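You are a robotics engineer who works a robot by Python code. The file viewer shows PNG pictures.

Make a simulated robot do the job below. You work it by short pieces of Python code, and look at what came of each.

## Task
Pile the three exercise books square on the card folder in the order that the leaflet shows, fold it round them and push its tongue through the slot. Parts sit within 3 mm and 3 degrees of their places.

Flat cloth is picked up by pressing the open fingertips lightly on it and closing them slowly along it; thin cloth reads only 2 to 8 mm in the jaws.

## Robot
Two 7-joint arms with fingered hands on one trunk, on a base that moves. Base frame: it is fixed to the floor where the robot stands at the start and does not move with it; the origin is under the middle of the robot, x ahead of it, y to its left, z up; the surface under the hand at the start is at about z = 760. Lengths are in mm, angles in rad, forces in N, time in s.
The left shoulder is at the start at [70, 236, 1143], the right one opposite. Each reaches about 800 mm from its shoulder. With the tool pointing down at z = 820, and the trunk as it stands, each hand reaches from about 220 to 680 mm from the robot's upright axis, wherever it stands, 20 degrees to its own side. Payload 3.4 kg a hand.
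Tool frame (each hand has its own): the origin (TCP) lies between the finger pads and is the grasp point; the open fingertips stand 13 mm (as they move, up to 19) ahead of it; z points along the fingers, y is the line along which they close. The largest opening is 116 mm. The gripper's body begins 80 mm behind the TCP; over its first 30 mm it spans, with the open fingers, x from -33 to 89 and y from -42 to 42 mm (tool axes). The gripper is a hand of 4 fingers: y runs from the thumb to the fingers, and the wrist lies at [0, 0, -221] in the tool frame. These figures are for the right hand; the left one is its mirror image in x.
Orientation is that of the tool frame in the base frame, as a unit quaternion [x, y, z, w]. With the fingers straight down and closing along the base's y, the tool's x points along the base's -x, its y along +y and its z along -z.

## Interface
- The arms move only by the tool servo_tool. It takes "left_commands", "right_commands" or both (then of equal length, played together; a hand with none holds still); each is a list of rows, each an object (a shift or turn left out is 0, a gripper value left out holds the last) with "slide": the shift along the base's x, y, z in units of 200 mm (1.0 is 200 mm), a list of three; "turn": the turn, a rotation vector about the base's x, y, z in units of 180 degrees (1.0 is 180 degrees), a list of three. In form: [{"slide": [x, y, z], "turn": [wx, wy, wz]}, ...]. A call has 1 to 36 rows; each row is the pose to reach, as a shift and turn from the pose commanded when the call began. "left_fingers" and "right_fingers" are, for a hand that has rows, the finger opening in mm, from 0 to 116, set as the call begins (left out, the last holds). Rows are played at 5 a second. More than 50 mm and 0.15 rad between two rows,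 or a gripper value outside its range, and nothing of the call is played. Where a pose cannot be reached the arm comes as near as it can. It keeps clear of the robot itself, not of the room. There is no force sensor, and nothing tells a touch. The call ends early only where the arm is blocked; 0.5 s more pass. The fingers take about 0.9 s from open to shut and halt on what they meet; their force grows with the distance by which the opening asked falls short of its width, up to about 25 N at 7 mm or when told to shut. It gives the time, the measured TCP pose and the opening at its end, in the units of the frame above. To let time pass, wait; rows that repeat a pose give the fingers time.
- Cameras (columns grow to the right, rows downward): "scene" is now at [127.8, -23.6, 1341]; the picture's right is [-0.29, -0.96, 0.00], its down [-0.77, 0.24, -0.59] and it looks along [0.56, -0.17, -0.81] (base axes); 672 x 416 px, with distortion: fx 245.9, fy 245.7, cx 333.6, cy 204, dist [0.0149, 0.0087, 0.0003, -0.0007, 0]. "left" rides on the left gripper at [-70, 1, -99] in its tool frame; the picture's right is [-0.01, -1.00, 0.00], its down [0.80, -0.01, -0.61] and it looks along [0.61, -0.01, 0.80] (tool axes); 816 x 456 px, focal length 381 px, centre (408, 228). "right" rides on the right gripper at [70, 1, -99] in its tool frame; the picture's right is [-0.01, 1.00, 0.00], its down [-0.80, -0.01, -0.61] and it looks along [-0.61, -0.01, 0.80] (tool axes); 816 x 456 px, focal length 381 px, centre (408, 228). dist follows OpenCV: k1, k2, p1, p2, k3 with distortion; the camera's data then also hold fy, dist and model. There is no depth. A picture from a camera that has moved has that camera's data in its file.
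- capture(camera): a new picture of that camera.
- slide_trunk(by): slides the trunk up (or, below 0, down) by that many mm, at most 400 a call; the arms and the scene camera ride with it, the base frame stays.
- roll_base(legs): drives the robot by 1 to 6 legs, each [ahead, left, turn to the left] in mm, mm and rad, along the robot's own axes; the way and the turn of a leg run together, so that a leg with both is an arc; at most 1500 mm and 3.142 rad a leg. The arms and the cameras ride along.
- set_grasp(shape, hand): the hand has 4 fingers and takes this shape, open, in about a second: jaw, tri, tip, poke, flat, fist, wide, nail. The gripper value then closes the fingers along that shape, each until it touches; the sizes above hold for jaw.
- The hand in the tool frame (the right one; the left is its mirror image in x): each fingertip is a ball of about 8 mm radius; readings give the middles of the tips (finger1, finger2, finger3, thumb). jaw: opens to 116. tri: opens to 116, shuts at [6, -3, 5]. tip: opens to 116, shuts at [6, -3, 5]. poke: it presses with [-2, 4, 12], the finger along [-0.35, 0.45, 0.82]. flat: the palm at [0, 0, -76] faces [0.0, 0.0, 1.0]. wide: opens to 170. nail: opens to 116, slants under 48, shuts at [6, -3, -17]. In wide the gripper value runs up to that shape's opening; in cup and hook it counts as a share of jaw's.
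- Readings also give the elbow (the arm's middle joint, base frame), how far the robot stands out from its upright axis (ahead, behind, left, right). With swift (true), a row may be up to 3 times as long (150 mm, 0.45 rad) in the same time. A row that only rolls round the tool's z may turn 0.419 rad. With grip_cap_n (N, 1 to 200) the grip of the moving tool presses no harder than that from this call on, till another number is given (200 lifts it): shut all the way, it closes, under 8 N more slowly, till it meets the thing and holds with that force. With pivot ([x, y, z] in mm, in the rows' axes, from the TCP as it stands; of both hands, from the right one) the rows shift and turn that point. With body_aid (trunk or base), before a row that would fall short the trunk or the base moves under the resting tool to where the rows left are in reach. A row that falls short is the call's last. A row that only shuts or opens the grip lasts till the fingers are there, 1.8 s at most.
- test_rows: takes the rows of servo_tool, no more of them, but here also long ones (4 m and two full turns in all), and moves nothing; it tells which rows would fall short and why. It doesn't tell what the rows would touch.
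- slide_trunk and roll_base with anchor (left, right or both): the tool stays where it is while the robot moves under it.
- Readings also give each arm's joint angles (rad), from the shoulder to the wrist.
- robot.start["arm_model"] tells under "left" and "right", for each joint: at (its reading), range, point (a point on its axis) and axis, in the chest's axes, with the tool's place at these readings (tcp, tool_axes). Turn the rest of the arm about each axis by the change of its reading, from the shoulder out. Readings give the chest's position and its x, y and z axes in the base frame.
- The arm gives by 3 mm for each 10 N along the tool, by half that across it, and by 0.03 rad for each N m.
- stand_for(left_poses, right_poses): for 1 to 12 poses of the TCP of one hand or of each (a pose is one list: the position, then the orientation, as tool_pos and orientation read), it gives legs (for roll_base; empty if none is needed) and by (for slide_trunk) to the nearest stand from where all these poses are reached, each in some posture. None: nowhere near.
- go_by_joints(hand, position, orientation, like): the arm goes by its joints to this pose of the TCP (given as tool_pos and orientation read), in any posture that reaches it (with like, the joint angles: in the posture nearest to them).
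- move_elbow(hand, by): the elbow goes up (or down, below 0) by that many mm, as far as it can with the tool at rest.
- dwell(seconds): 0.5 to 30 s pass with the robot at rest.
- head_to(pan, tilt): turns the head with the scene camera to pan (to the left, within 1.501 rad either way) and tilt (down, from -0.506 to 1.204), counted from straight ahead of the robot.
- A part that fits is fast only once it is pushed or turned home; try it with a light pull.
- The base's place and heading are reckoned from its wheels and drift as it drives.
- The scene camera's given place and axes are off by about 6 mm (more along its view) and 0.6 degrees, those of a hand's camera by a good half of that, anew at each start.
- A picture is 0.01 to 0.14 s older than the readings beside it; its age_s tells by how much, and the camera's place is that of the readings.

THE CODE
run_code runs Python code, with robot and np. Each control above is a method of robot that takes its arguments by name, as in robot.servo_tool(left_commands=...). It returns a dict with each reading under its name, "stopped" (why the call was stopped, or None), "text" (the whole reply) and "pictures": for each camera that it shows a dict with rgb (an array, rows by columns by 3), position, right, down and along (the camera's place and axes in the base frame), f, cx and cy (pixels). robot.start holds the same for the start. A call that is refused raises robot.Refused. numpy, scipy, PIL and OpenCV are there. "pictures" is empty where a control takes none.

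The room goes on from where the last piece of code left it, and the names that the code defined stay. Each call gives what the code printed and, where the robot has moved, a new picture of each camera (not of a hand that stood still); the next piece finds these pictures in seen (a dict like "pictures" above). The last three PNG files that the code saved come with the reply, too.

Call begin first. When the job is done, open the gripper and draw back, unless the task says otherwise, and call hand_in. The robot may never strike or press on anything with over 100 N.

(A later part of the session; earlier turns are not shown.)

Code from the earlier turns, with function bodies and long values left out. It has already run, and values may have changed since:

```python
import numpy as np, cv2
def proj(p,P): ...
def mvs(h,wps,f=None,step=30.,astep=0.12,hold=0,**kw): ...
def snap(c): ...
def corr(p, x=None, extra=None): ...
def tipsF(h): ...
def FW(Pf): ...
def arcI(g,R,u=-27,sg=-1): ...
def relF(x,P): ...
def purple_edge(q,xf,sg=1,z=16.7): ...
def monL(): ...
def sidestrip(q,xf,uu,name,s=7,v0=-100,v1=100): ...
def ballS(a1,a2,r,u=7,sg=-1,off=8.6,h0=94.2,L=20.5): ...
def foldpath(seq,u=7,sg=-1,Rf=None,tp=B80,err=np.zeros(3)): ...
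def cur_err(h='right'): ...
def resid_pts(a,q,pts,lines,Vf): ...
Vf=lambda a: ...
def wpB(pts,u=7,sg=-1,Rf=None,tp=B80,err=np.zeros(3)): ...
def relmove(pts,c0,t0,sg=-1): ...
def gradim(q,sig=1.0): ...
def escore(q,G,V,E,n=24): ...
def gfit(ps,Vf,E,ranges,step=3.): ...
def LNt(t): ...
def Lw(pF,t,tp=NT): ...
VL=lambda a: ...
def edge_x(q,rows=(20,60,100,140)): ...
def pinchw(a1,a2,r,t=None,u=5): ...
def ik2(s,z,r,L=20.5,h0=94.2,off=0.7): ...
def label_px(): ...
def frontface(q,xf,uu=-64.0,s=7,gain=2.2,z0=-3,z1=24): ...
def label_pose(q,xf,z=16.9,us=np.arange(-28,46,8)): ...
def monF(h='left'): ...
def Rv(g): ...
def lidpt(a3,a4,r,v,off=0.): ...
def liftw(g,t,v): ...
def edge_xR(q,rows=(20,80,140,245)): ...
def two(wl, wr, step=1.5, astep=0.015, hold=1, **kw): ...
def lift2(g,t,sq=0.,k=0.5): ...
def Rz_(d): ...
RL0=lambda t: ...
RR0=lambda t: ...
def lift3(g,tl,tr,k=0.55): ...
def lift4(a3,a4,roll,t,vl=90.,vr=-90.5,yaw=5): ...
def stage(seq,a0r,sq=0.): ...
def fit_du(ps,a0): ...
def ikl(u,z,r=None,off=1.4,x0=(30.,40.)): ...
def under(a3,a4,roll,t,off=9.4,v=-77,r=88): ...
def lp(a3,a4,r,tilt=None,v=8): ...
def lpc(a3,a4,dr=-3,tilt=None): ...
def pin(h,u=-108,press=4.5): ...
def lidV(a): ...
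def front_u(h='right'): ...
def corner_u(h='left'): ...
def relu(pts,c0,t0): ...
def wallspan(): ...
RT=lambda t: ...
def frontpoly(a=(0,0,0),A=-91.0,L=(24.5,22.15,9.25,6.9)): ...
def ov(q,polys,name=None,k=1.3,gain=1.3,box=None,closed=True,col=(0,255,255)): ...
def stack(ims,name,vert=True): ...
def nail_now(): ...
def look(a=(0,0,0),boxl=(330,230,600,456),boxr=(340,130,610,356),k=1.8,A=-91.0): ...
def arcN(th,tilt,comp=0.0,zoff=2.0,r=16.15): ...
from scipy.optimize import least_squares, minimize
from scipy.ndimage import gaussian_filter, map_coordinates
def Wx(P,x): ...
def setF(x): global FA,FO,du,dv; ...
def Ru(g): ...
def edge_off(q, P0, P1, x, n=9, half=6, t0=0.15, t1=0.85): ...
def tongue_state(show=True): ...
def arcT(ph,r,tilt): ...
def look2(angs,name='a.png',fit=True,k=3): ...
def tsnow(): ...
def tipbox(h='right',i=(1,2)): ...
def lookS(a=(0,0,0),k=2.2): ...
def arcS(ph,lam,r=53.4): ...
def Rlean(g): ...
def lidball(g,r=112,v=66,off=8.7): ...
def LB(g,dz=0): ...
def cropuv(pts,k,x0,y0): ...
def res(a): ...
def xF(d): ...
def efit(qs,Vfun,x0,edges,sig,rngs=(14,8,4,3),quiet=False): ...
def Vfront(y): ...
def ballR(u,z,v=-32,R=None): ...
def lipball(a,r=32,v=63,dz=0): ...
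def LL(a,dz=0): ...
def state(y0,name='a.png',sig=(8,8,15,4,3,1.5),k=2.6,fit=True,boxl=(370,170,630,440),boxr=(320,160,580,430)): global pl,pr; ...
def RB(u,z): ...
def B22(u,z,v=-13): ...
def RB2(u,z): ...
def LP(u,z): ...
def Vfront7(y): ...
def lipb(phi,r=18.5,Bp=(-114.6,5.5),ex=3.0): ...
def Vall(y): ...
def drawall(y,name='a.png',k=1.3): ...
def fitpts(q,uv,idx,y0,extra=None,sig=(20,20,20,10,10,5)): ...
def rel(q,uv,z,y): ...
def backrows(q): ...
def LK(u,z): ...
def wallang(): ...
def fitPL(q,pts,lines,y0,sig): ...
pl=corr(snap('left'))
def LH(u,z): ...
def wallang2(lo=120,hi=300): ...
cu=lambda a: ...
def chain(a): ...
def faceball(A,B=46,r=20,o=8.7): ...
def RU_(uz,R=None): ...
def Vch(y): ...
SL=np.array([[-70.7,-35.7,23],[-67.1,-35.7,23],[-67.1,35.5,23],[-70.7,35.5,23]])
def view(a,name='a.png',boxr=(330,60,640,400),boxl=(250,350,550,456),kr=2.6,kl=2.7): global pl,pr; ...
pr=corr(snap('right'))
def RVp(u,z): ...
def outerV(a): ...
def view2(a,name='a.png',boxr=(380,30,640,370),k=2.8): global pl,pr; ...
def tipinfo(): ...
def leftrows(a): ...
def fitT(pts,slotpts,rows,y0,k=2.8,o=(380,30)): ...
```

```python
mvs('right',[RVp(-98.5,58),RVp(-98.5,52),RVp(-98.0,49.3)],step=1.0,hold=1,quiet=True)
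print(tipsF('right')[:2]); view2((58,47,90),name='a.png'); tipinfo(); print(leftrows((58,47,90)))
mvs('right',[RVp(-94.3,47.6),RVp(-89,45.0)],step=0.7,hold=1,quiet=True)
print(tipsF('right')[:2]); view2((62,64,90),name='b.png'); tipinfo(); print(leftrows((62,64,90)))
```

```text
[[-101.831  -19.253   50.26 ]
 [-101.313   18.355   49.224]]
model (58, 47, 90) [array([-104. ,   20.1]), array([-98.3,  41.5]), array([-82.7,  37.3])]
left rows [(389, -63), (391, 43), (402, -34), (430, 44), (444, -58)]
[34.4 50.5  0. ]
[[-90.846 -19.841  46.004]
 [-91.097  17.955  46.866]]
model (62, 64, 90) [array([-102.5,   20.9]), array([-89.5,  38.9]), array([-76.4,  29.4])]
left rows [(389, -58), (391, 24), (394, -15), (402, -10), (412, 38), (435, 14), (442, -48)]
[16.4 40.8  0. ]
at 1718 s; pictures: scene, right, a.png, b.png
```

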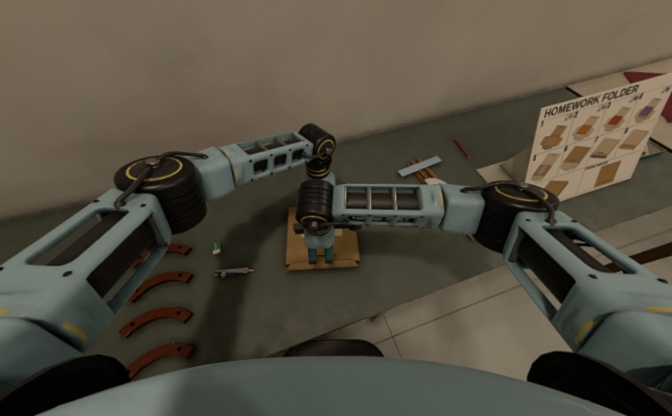

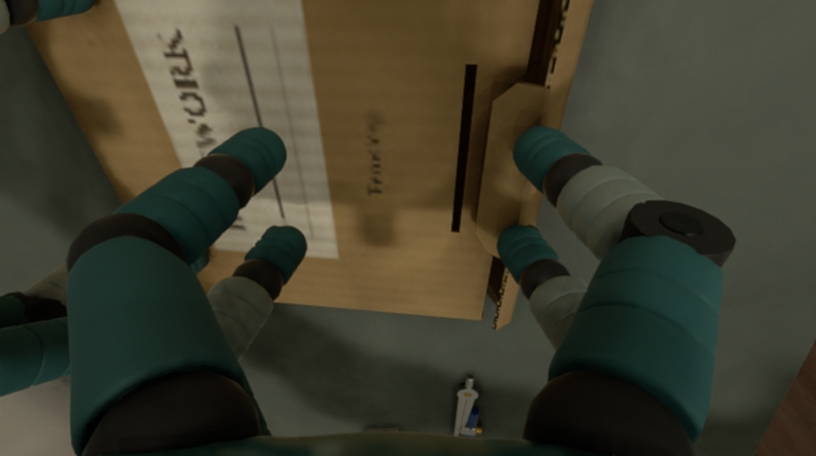

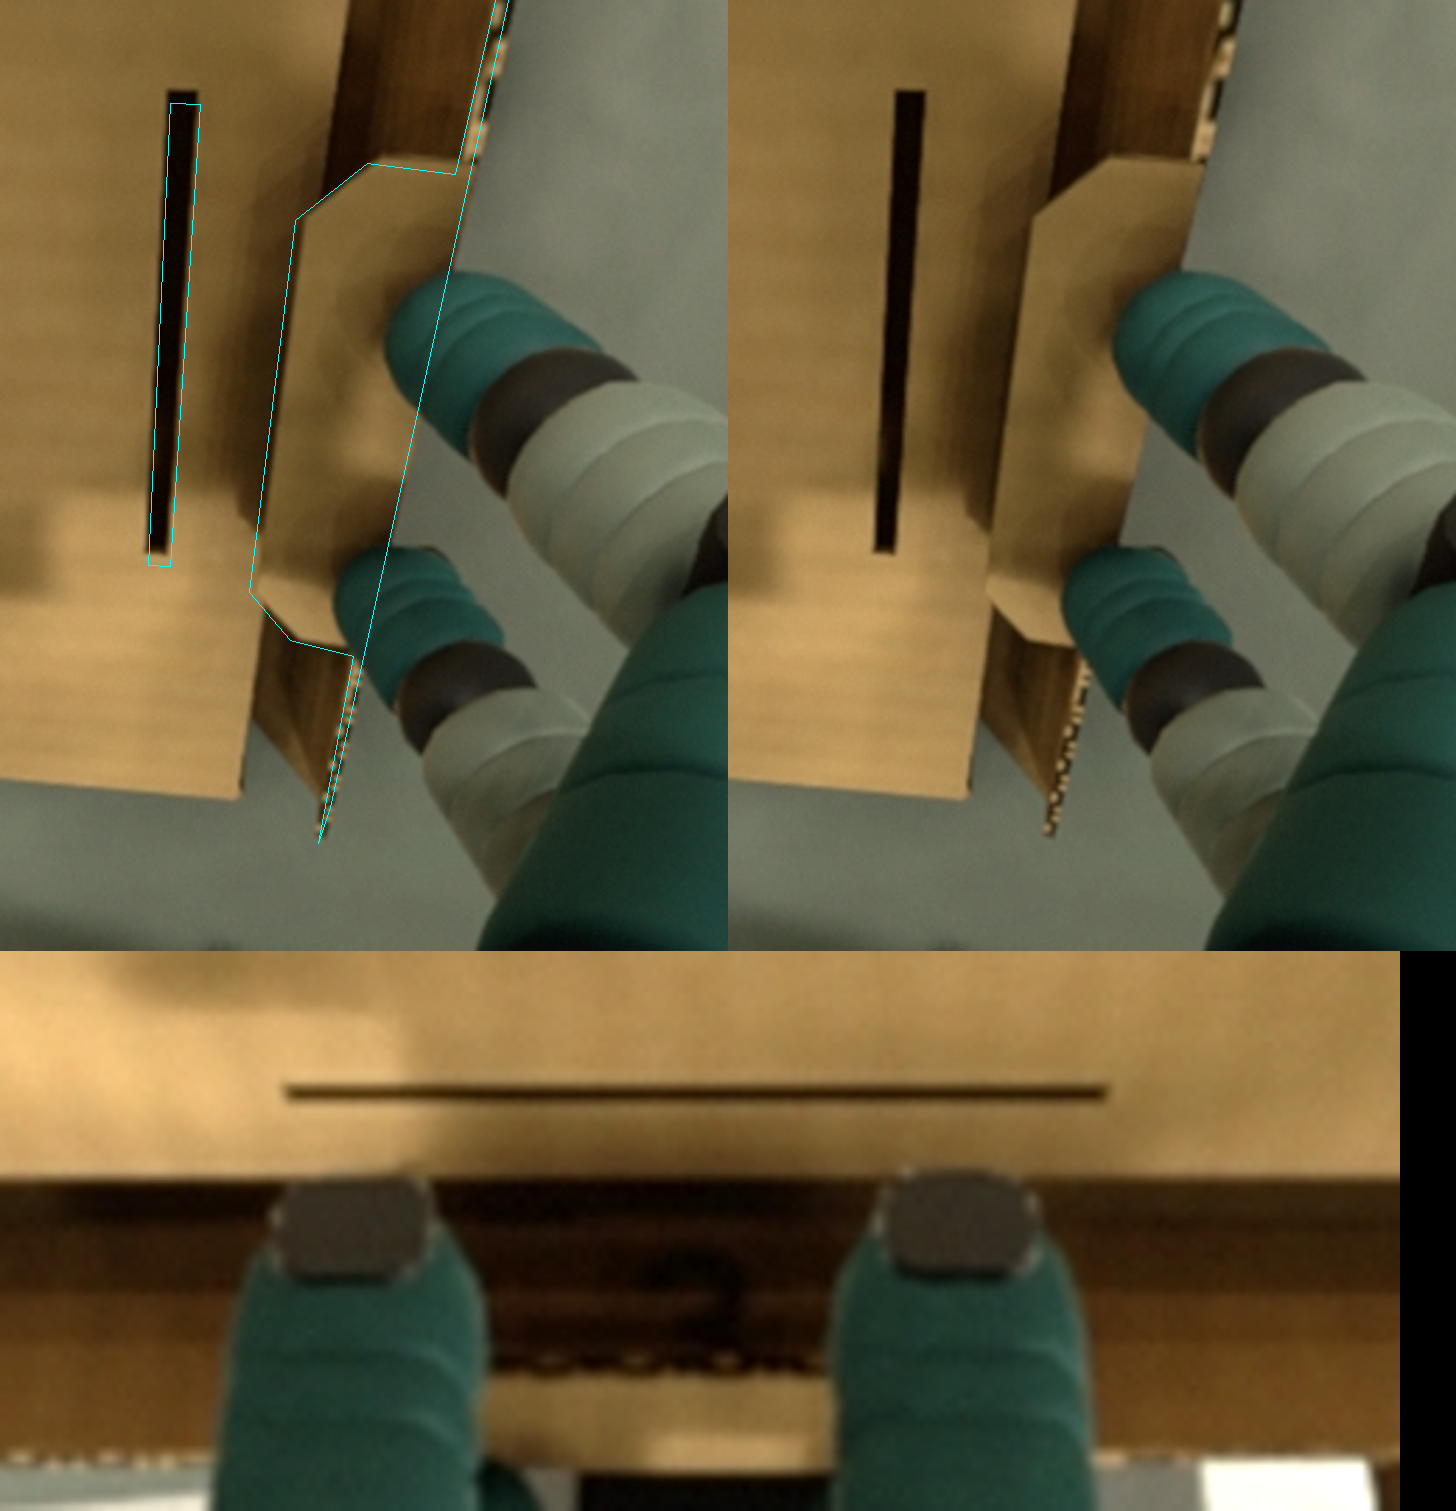

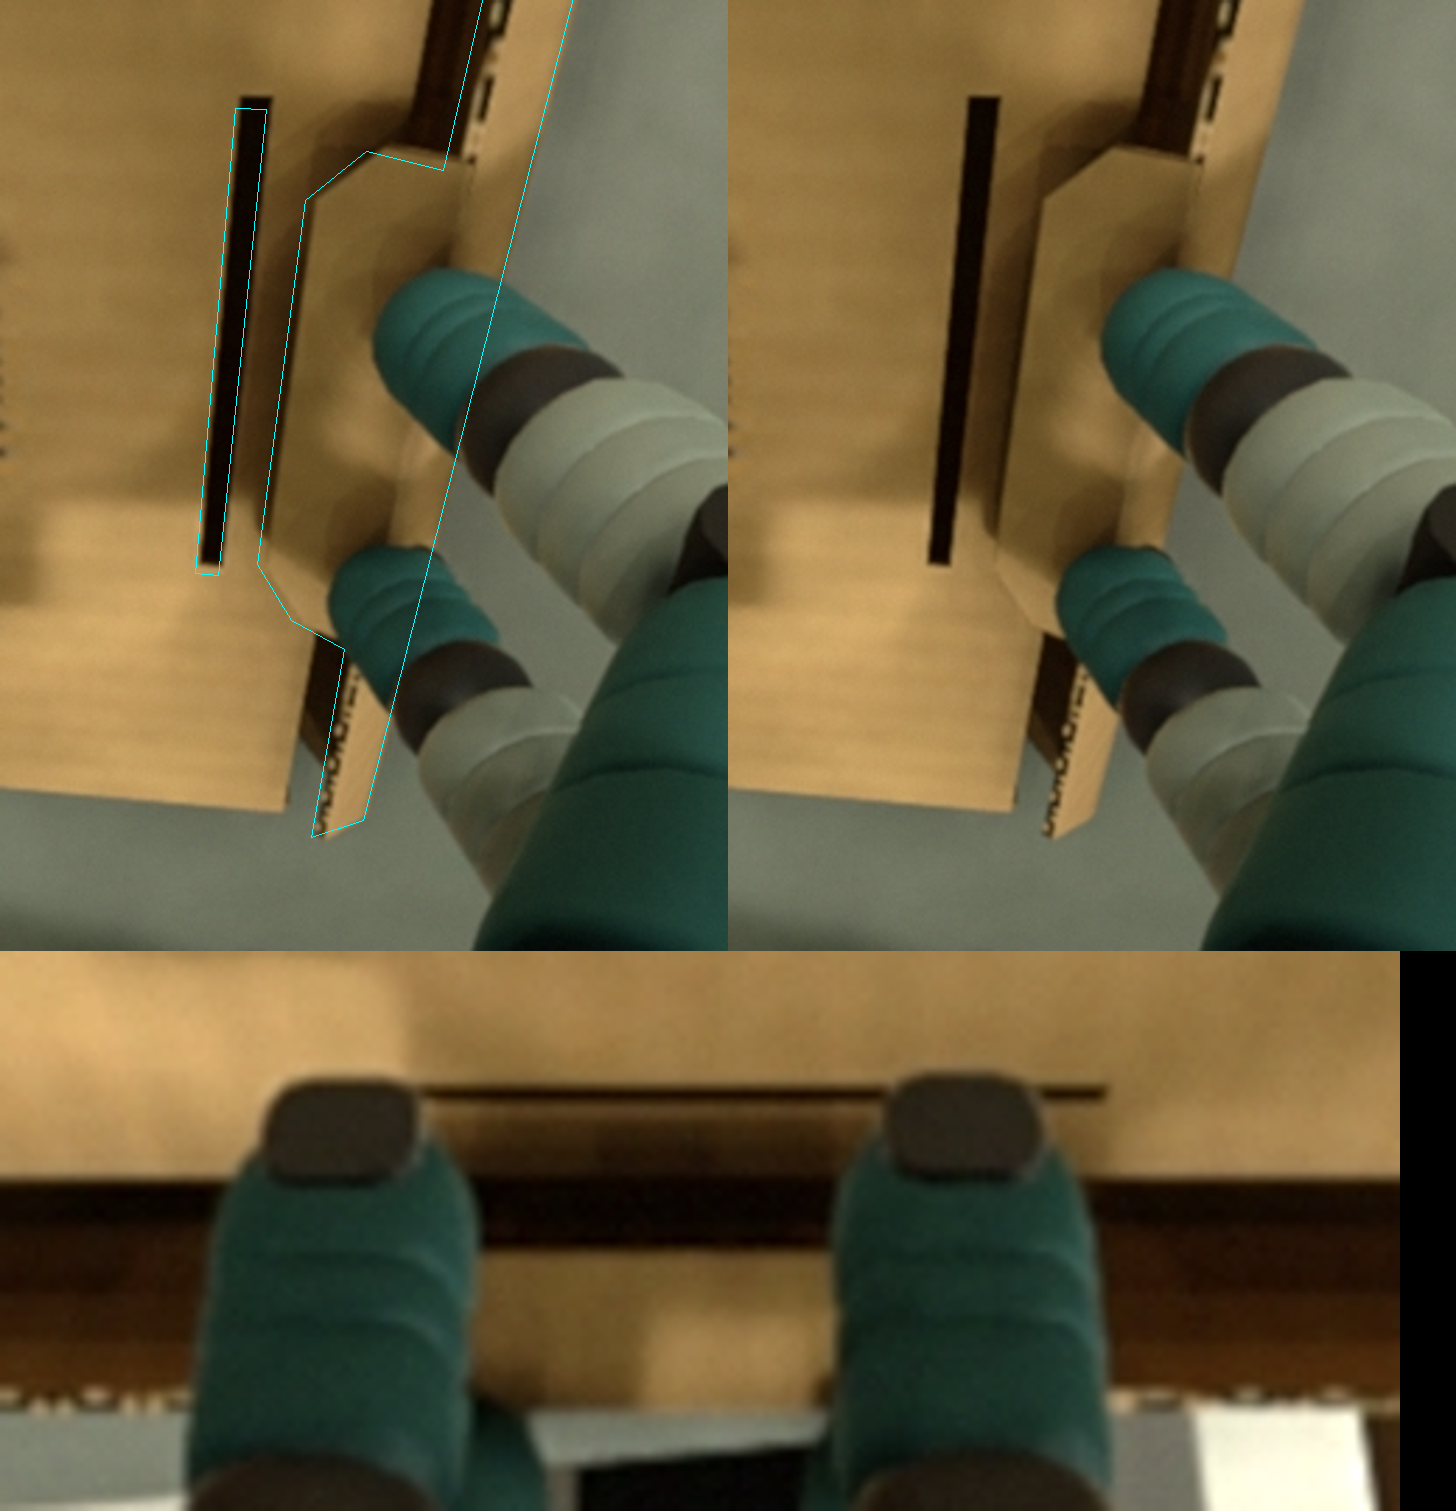

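```python
mvs('right',[RVp(-85.5,41.6)],step=0.6,hold=1,quiet=True)
print(tipsF('right')[:2]); view2((64,69,90),name='a.png'); tipinfo(); print(leftrows((64,69,90)))
```

```text
[[-88.421 -19.706  44.826]
 [-88.064  17.795  45.122]]
model (64, 69, 90) [array([-101.7,   21.3]), array([-86.6,  37.5]), array([-74.8,  26.5])]
left rows [(389, -61), (394, -15), (402, 45), (428, 23), (442, -54)]
[10.4 36.7  0. ]
at 1720 s; pictures: scene, right, a.png
```

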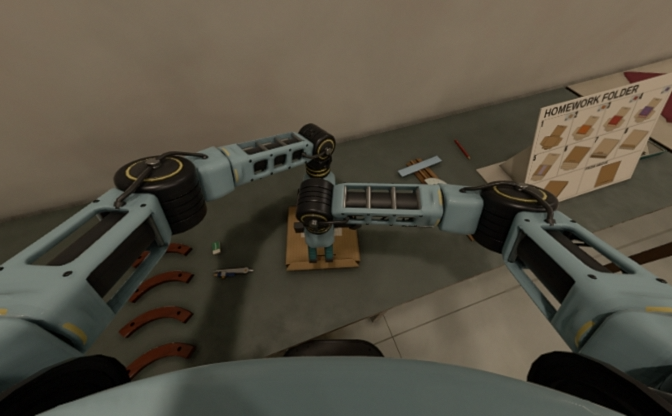

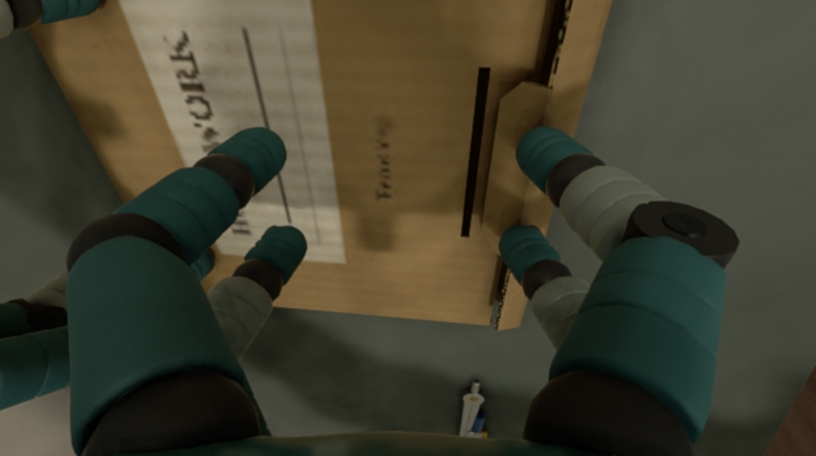

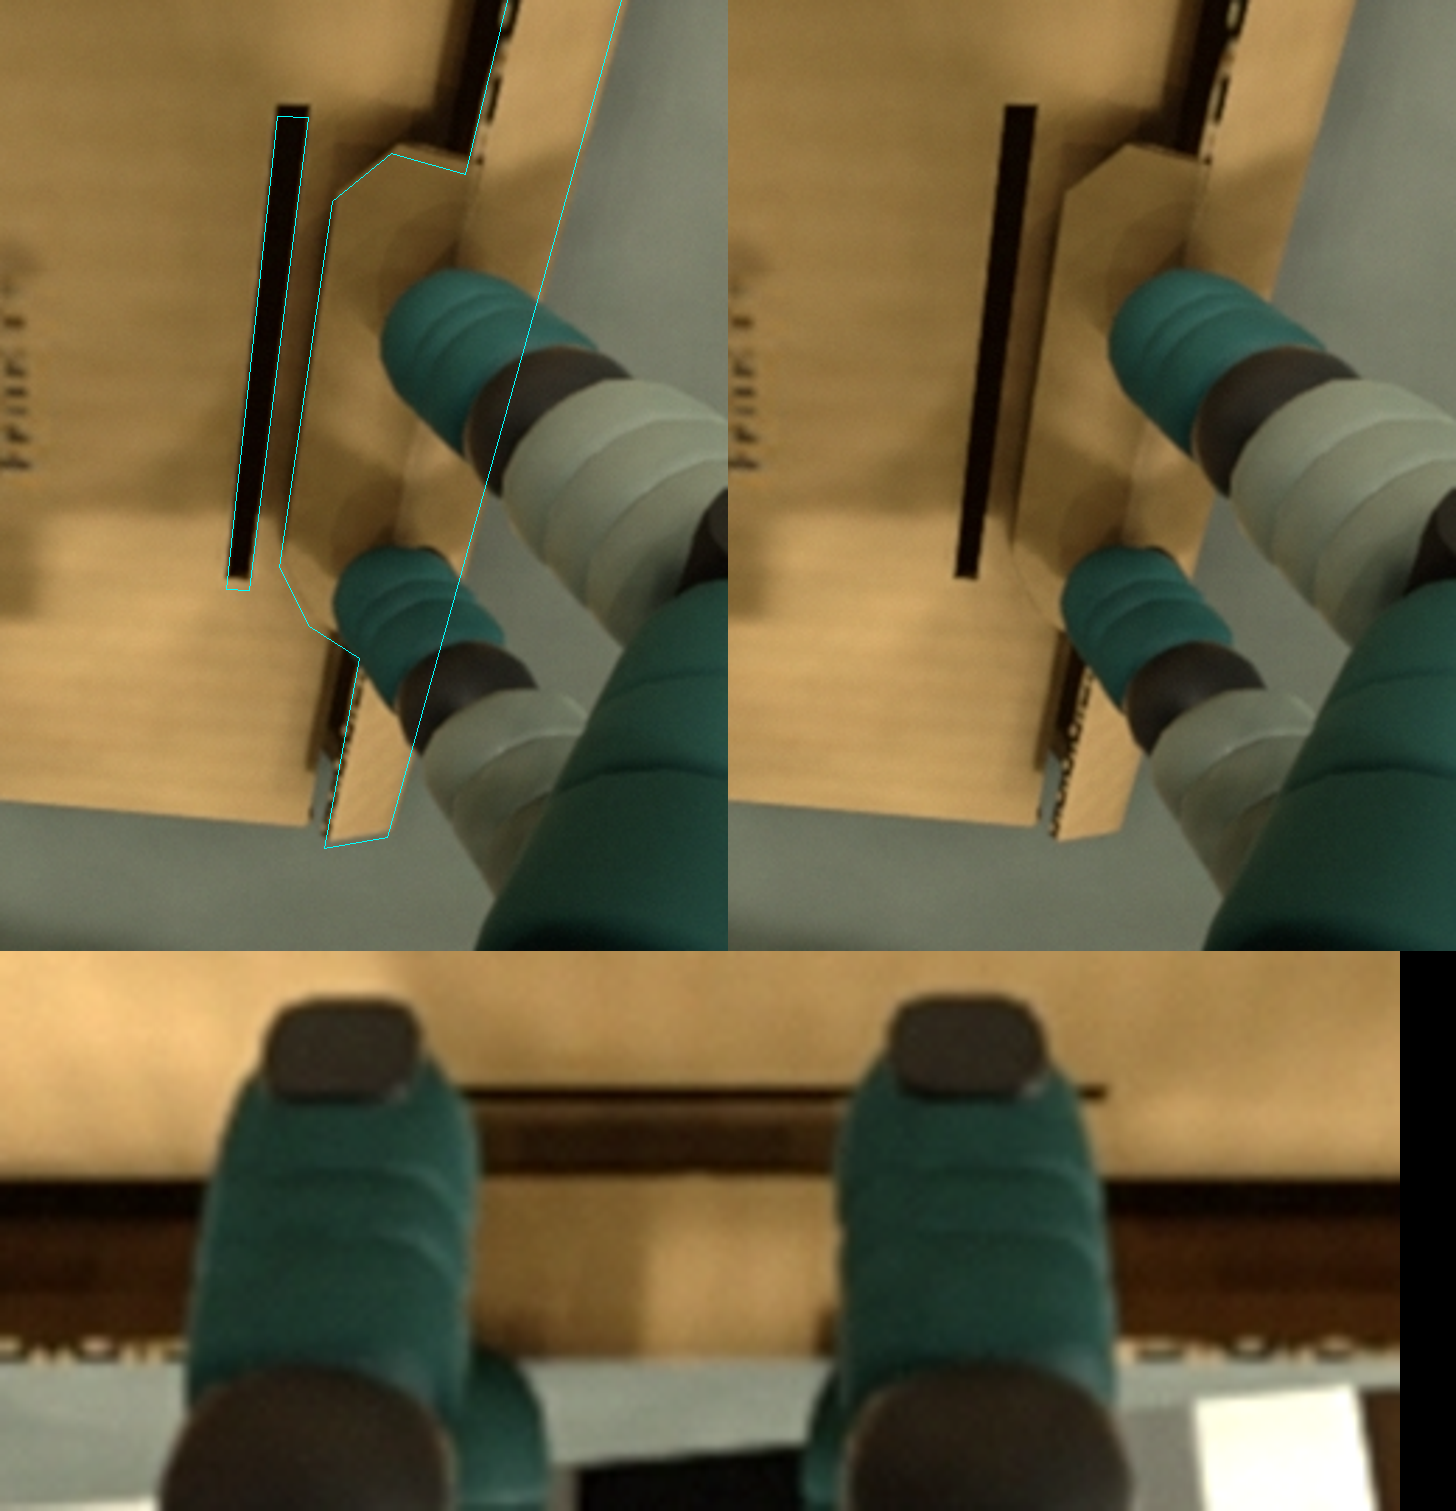

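```python
mvs('right',[RVp(-83,40.7),RVp(-80.8,40.3)],step=0.5,hold=1,quiet=True)
print(tipsF('right')[:2]); view2((70,69.5,90),name='a.png'); tipinfo(); print(leftrows((70,69.5,90)))
```

```text
[[-83.798 -19.068  41.892]
 [-83.62   18.427  43.407]]
model (70, 69.5, 90) [array([-99.4,  22.3]), array([-82.5,  36.7]), array([-72. ,  24.4])]
left rows [(389, -54), (391, 18), (394, 31), (421, 28), (442, -53)]
[ 4.9 32.7  0. ]
at 1723 s; pictures: scene, right, a.png
```

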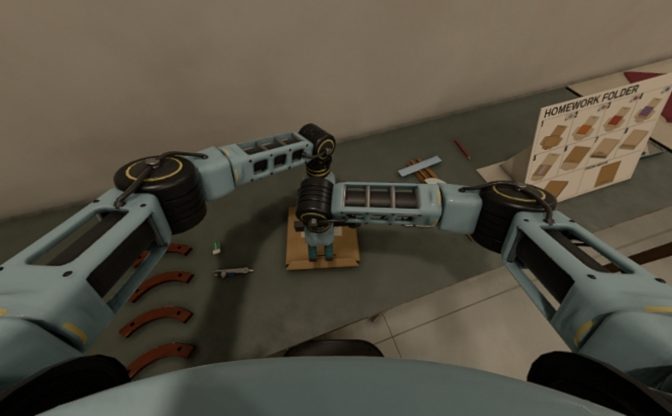

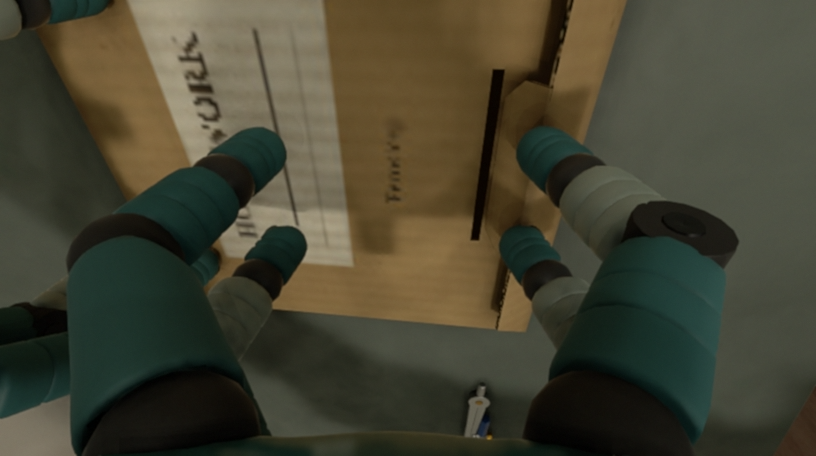

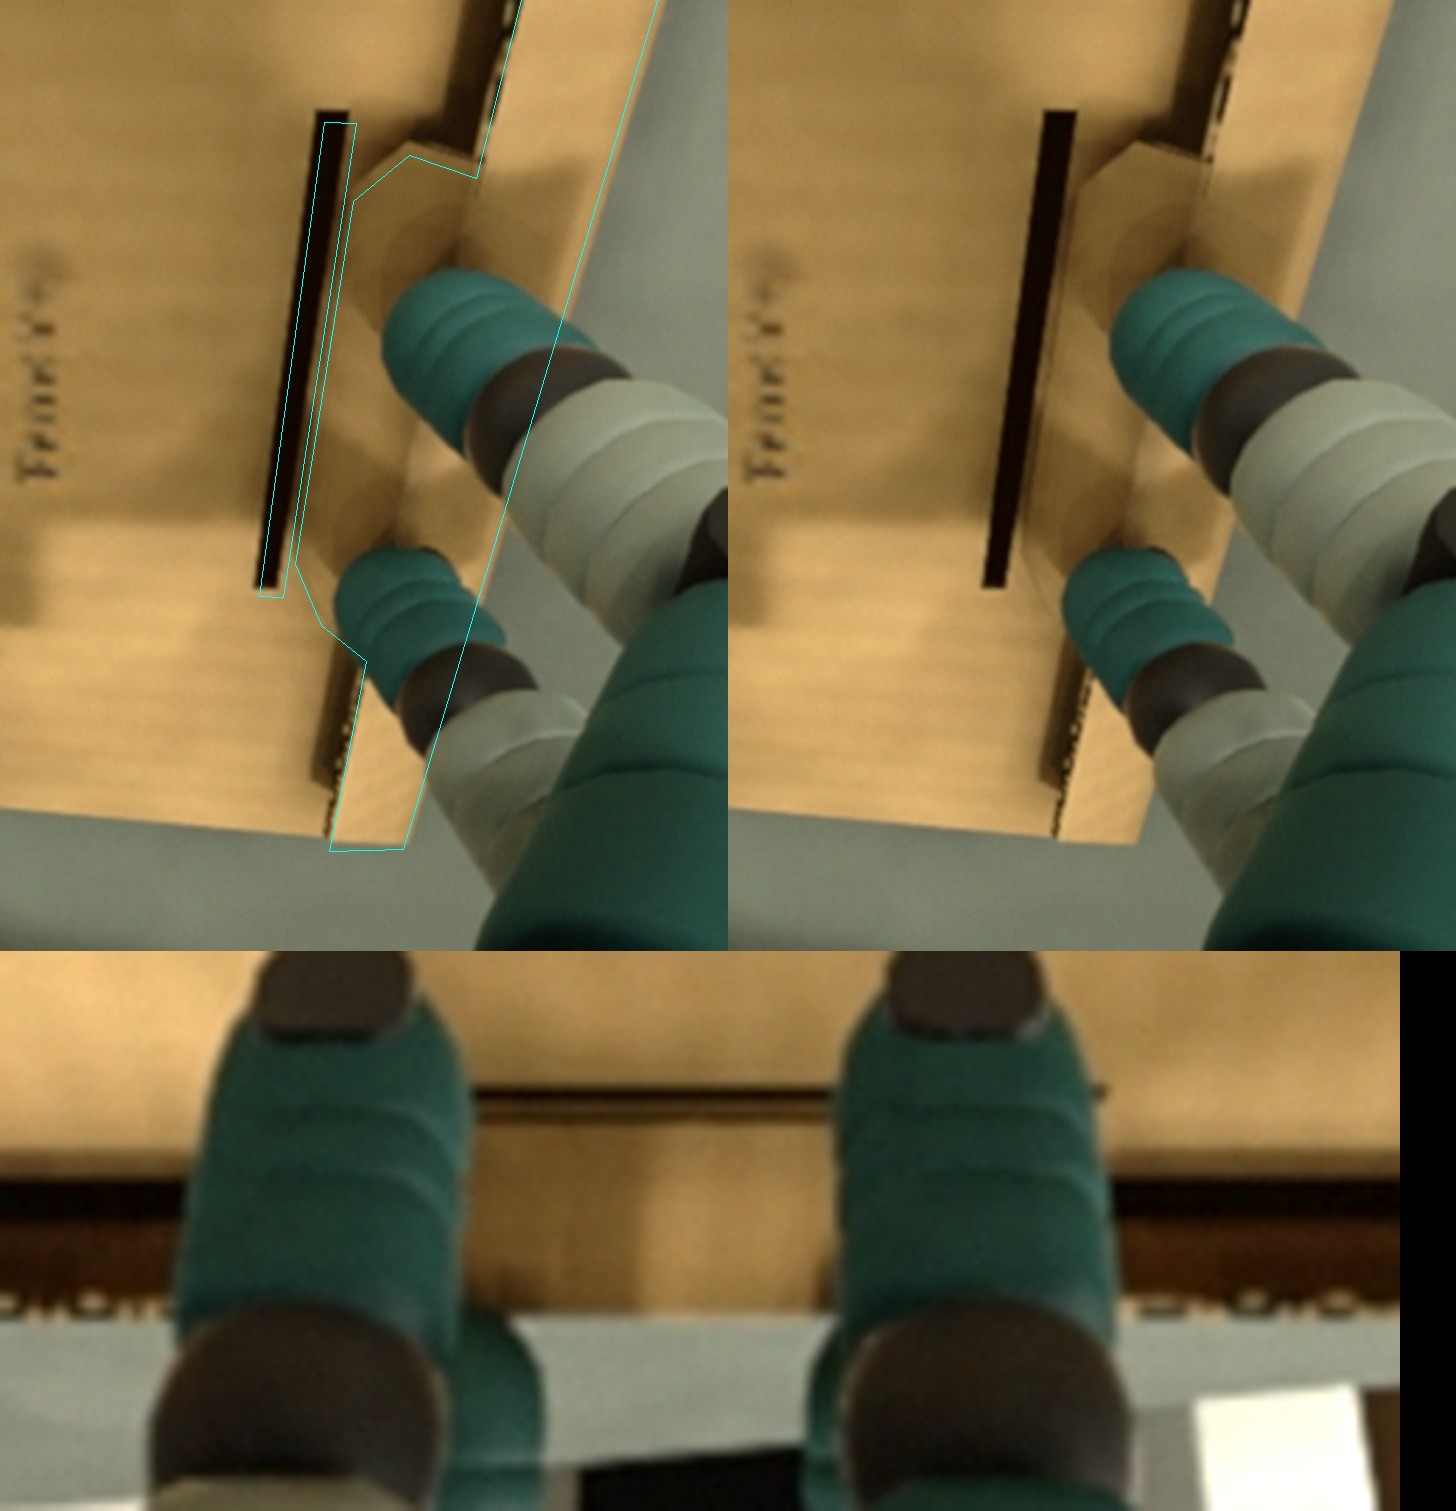

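```python
mvs('right',[RVp(-77.4,39.7)],step=0.4,hold=1,quiet=True)
print(tipsF('right')[:2]); view2((75,68.5,90),name='a.png'); tipinfo(); print(leftrows((75,68.5,90)))
```

```text
[[-80.375 -20.523  43.646]
 [-80.971  17.38   43.219]]
model (75, 68.5, 90) [array([-97.3,  23. ]), array([-79.5,  36.1]), array([-69.9,  23.2])]
left rows [(416, 34), (442, -55)]
[ 1.3 29.8  0. ]
at 1725 s; pictures: scene, right, a.png
```

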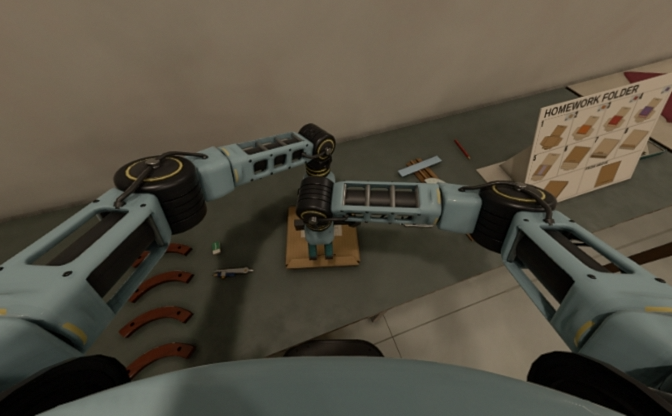

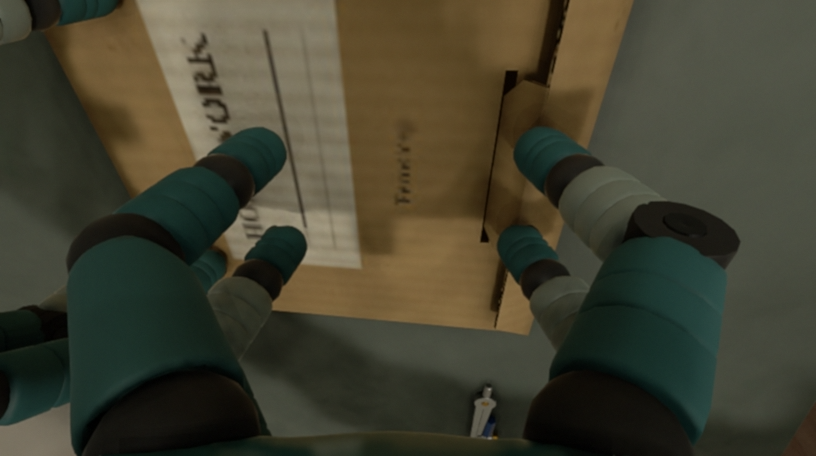

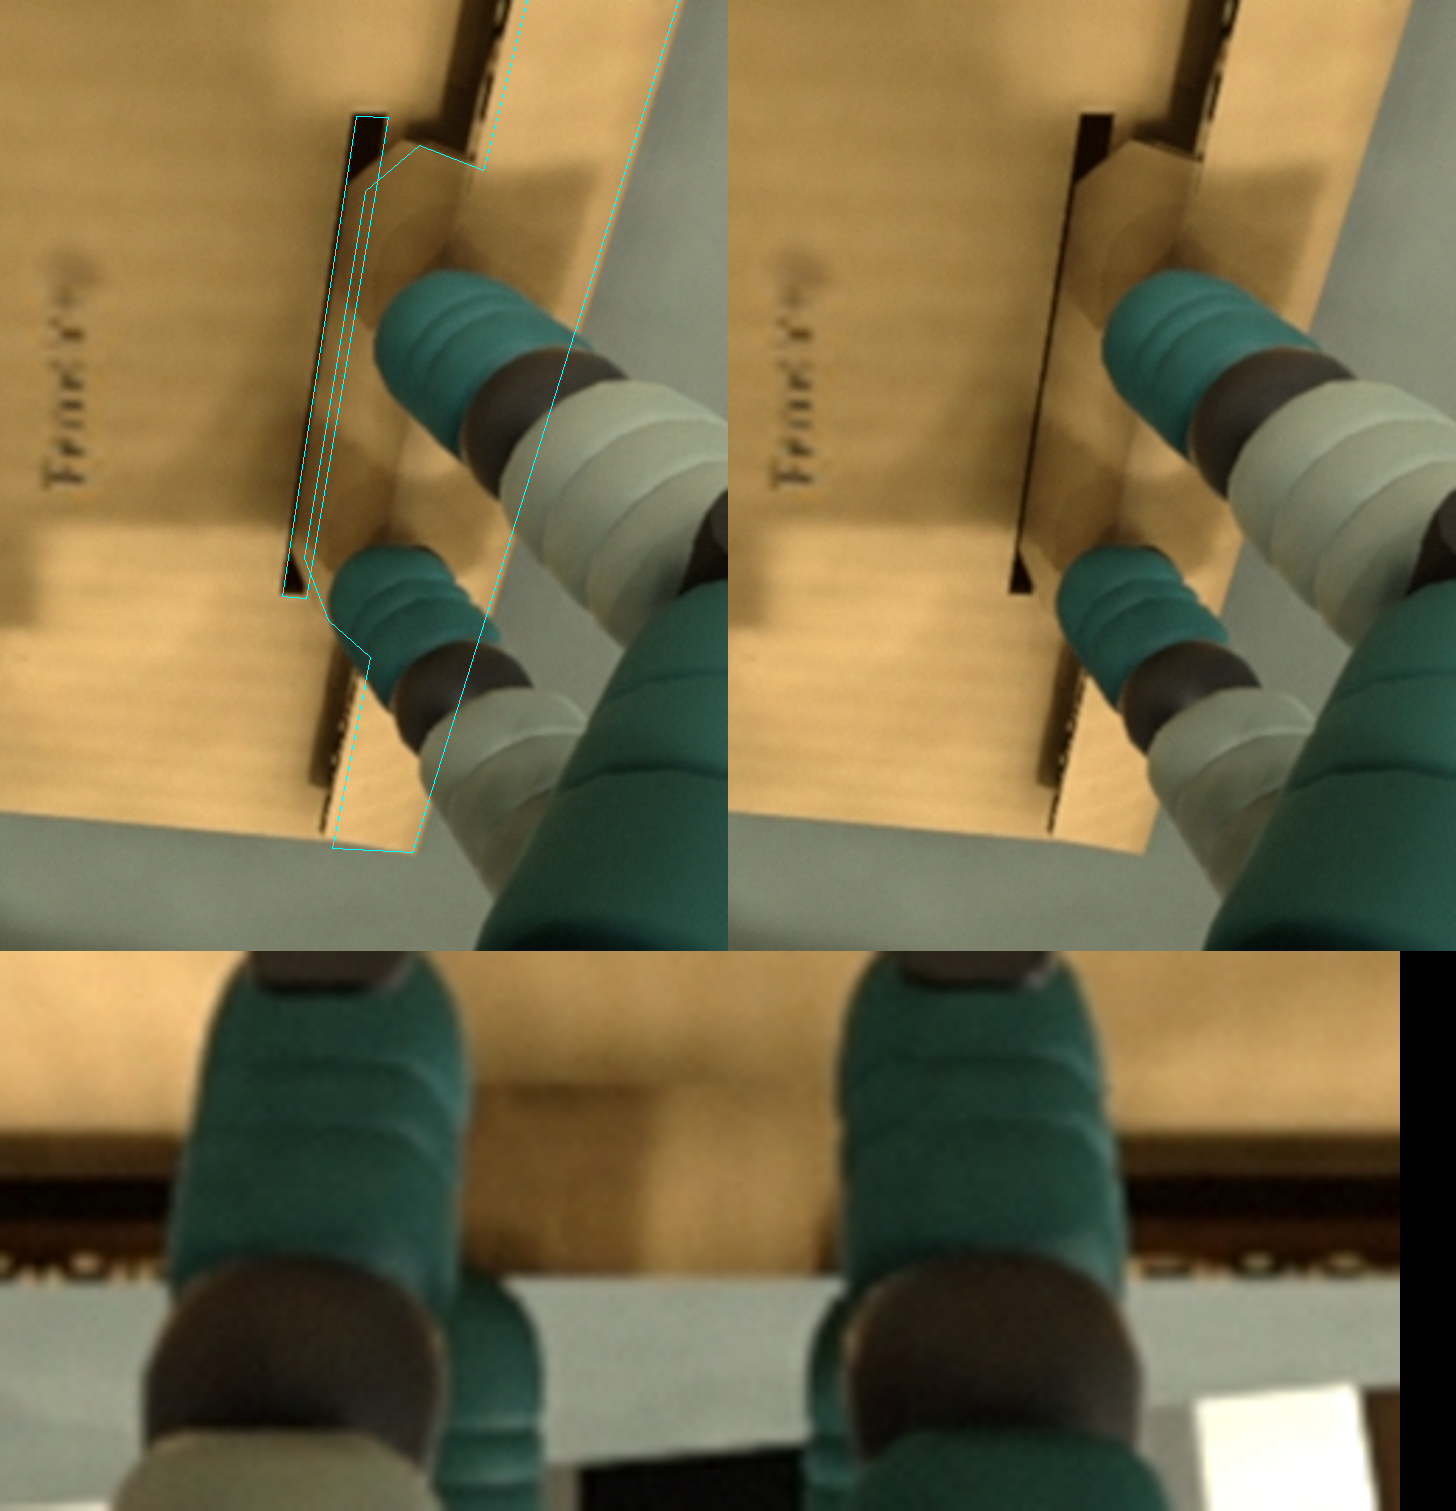

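```python
mvs('right',[RVp(-73.6,37.4),RVp(-71.0,34.0)],step=0.5,hold=1,quiet=True)
print(tipsF('right')[:2]); view2((86.5,78,90),name='a.png'); tipinfo(); print(leftrows((86.5,78,90)))
```

```text
[[-72.528 -18.894  37.708]
 [-73.296  18.503  38.139]]
model (86.5, 78, 90) [array([-92.5,  23.8]), array([-71.2,  29.7]), array([-66.8,  14.1])]
left rows [(389, -30), (401, 34), (442, -53)]
[-16.   12.7   0. ]
at 1729 s; pictures: scene, right, a.png
```

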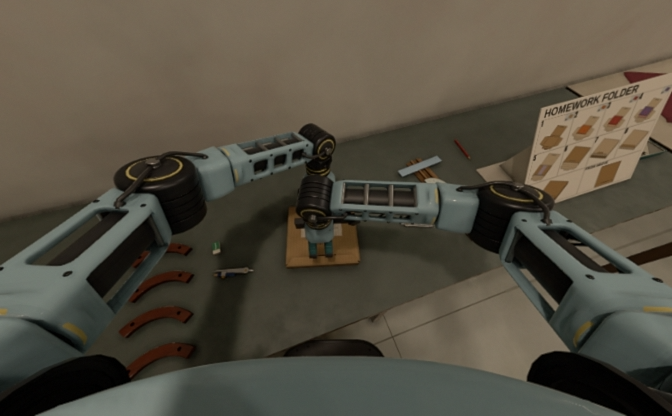

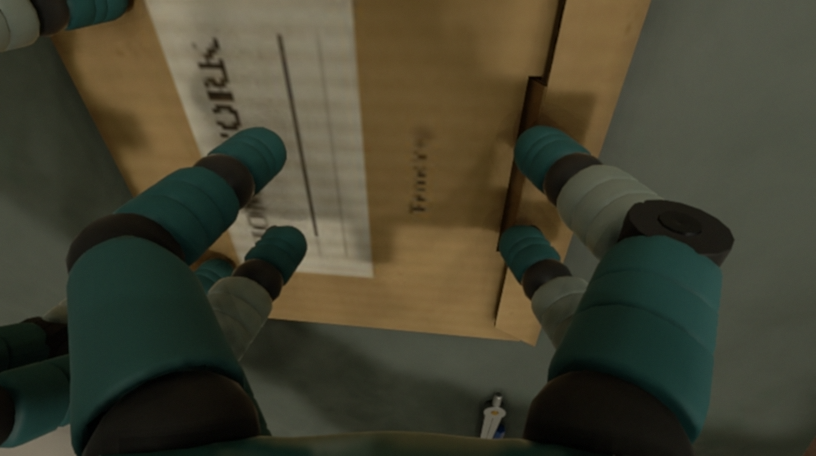

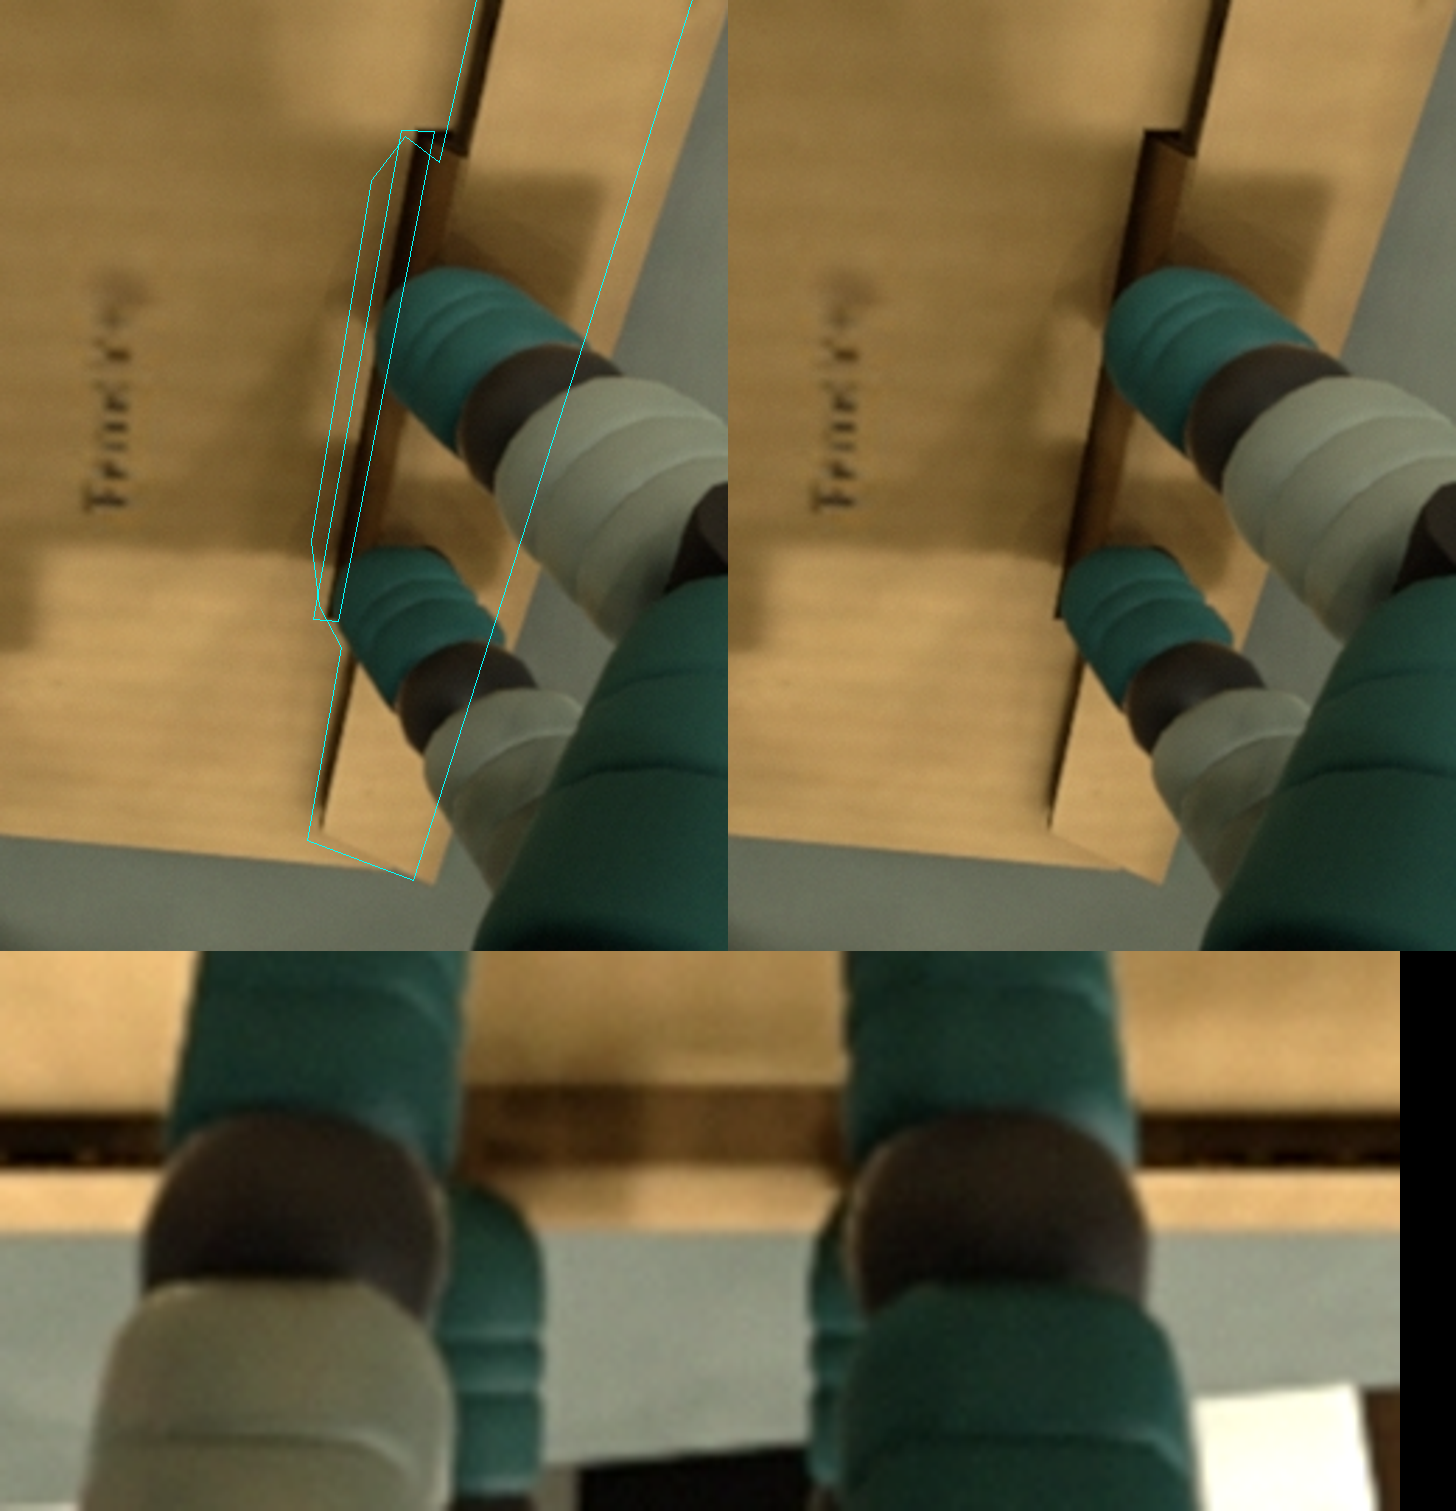

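```python
mvs('right',[RVp(-70.0,31.0),RVp(-69.8,28.2)],step=0.5,hold=1,quiet=True)
print(tipsF('right')[:2]); pl=corr(snap('left')); tipinfo()
mvs('right',[RVp(-69.8,25.5)],step=0.5,hold=1,quiet=True)
print(tipsF('right')[:2]); view2((89,91,90),name='a.png',boxr=(420,30,680,370)); tipinfo(); print(leftrows((89,91,90)))
```

```text
[[-69.822 -19.056  33.069]
 [-72.448  19.142  34.444]]
left rows [(384, 10), (389, -49), (391, 40), (441, -54)]
[[-75.363 -19.123  33.755]
 [-71.859  18.279  32.709]]
model (89, 91, 90) [array([-91.4,  23.8]), array([-69.3,  23.8]), array([-69.3,   7.6])]
left rows [(389, -46), (391, 41), (442, -55)]
[-24.6   1.1   0. ]
at 1735 s; pictures: scene, right, a.png
```

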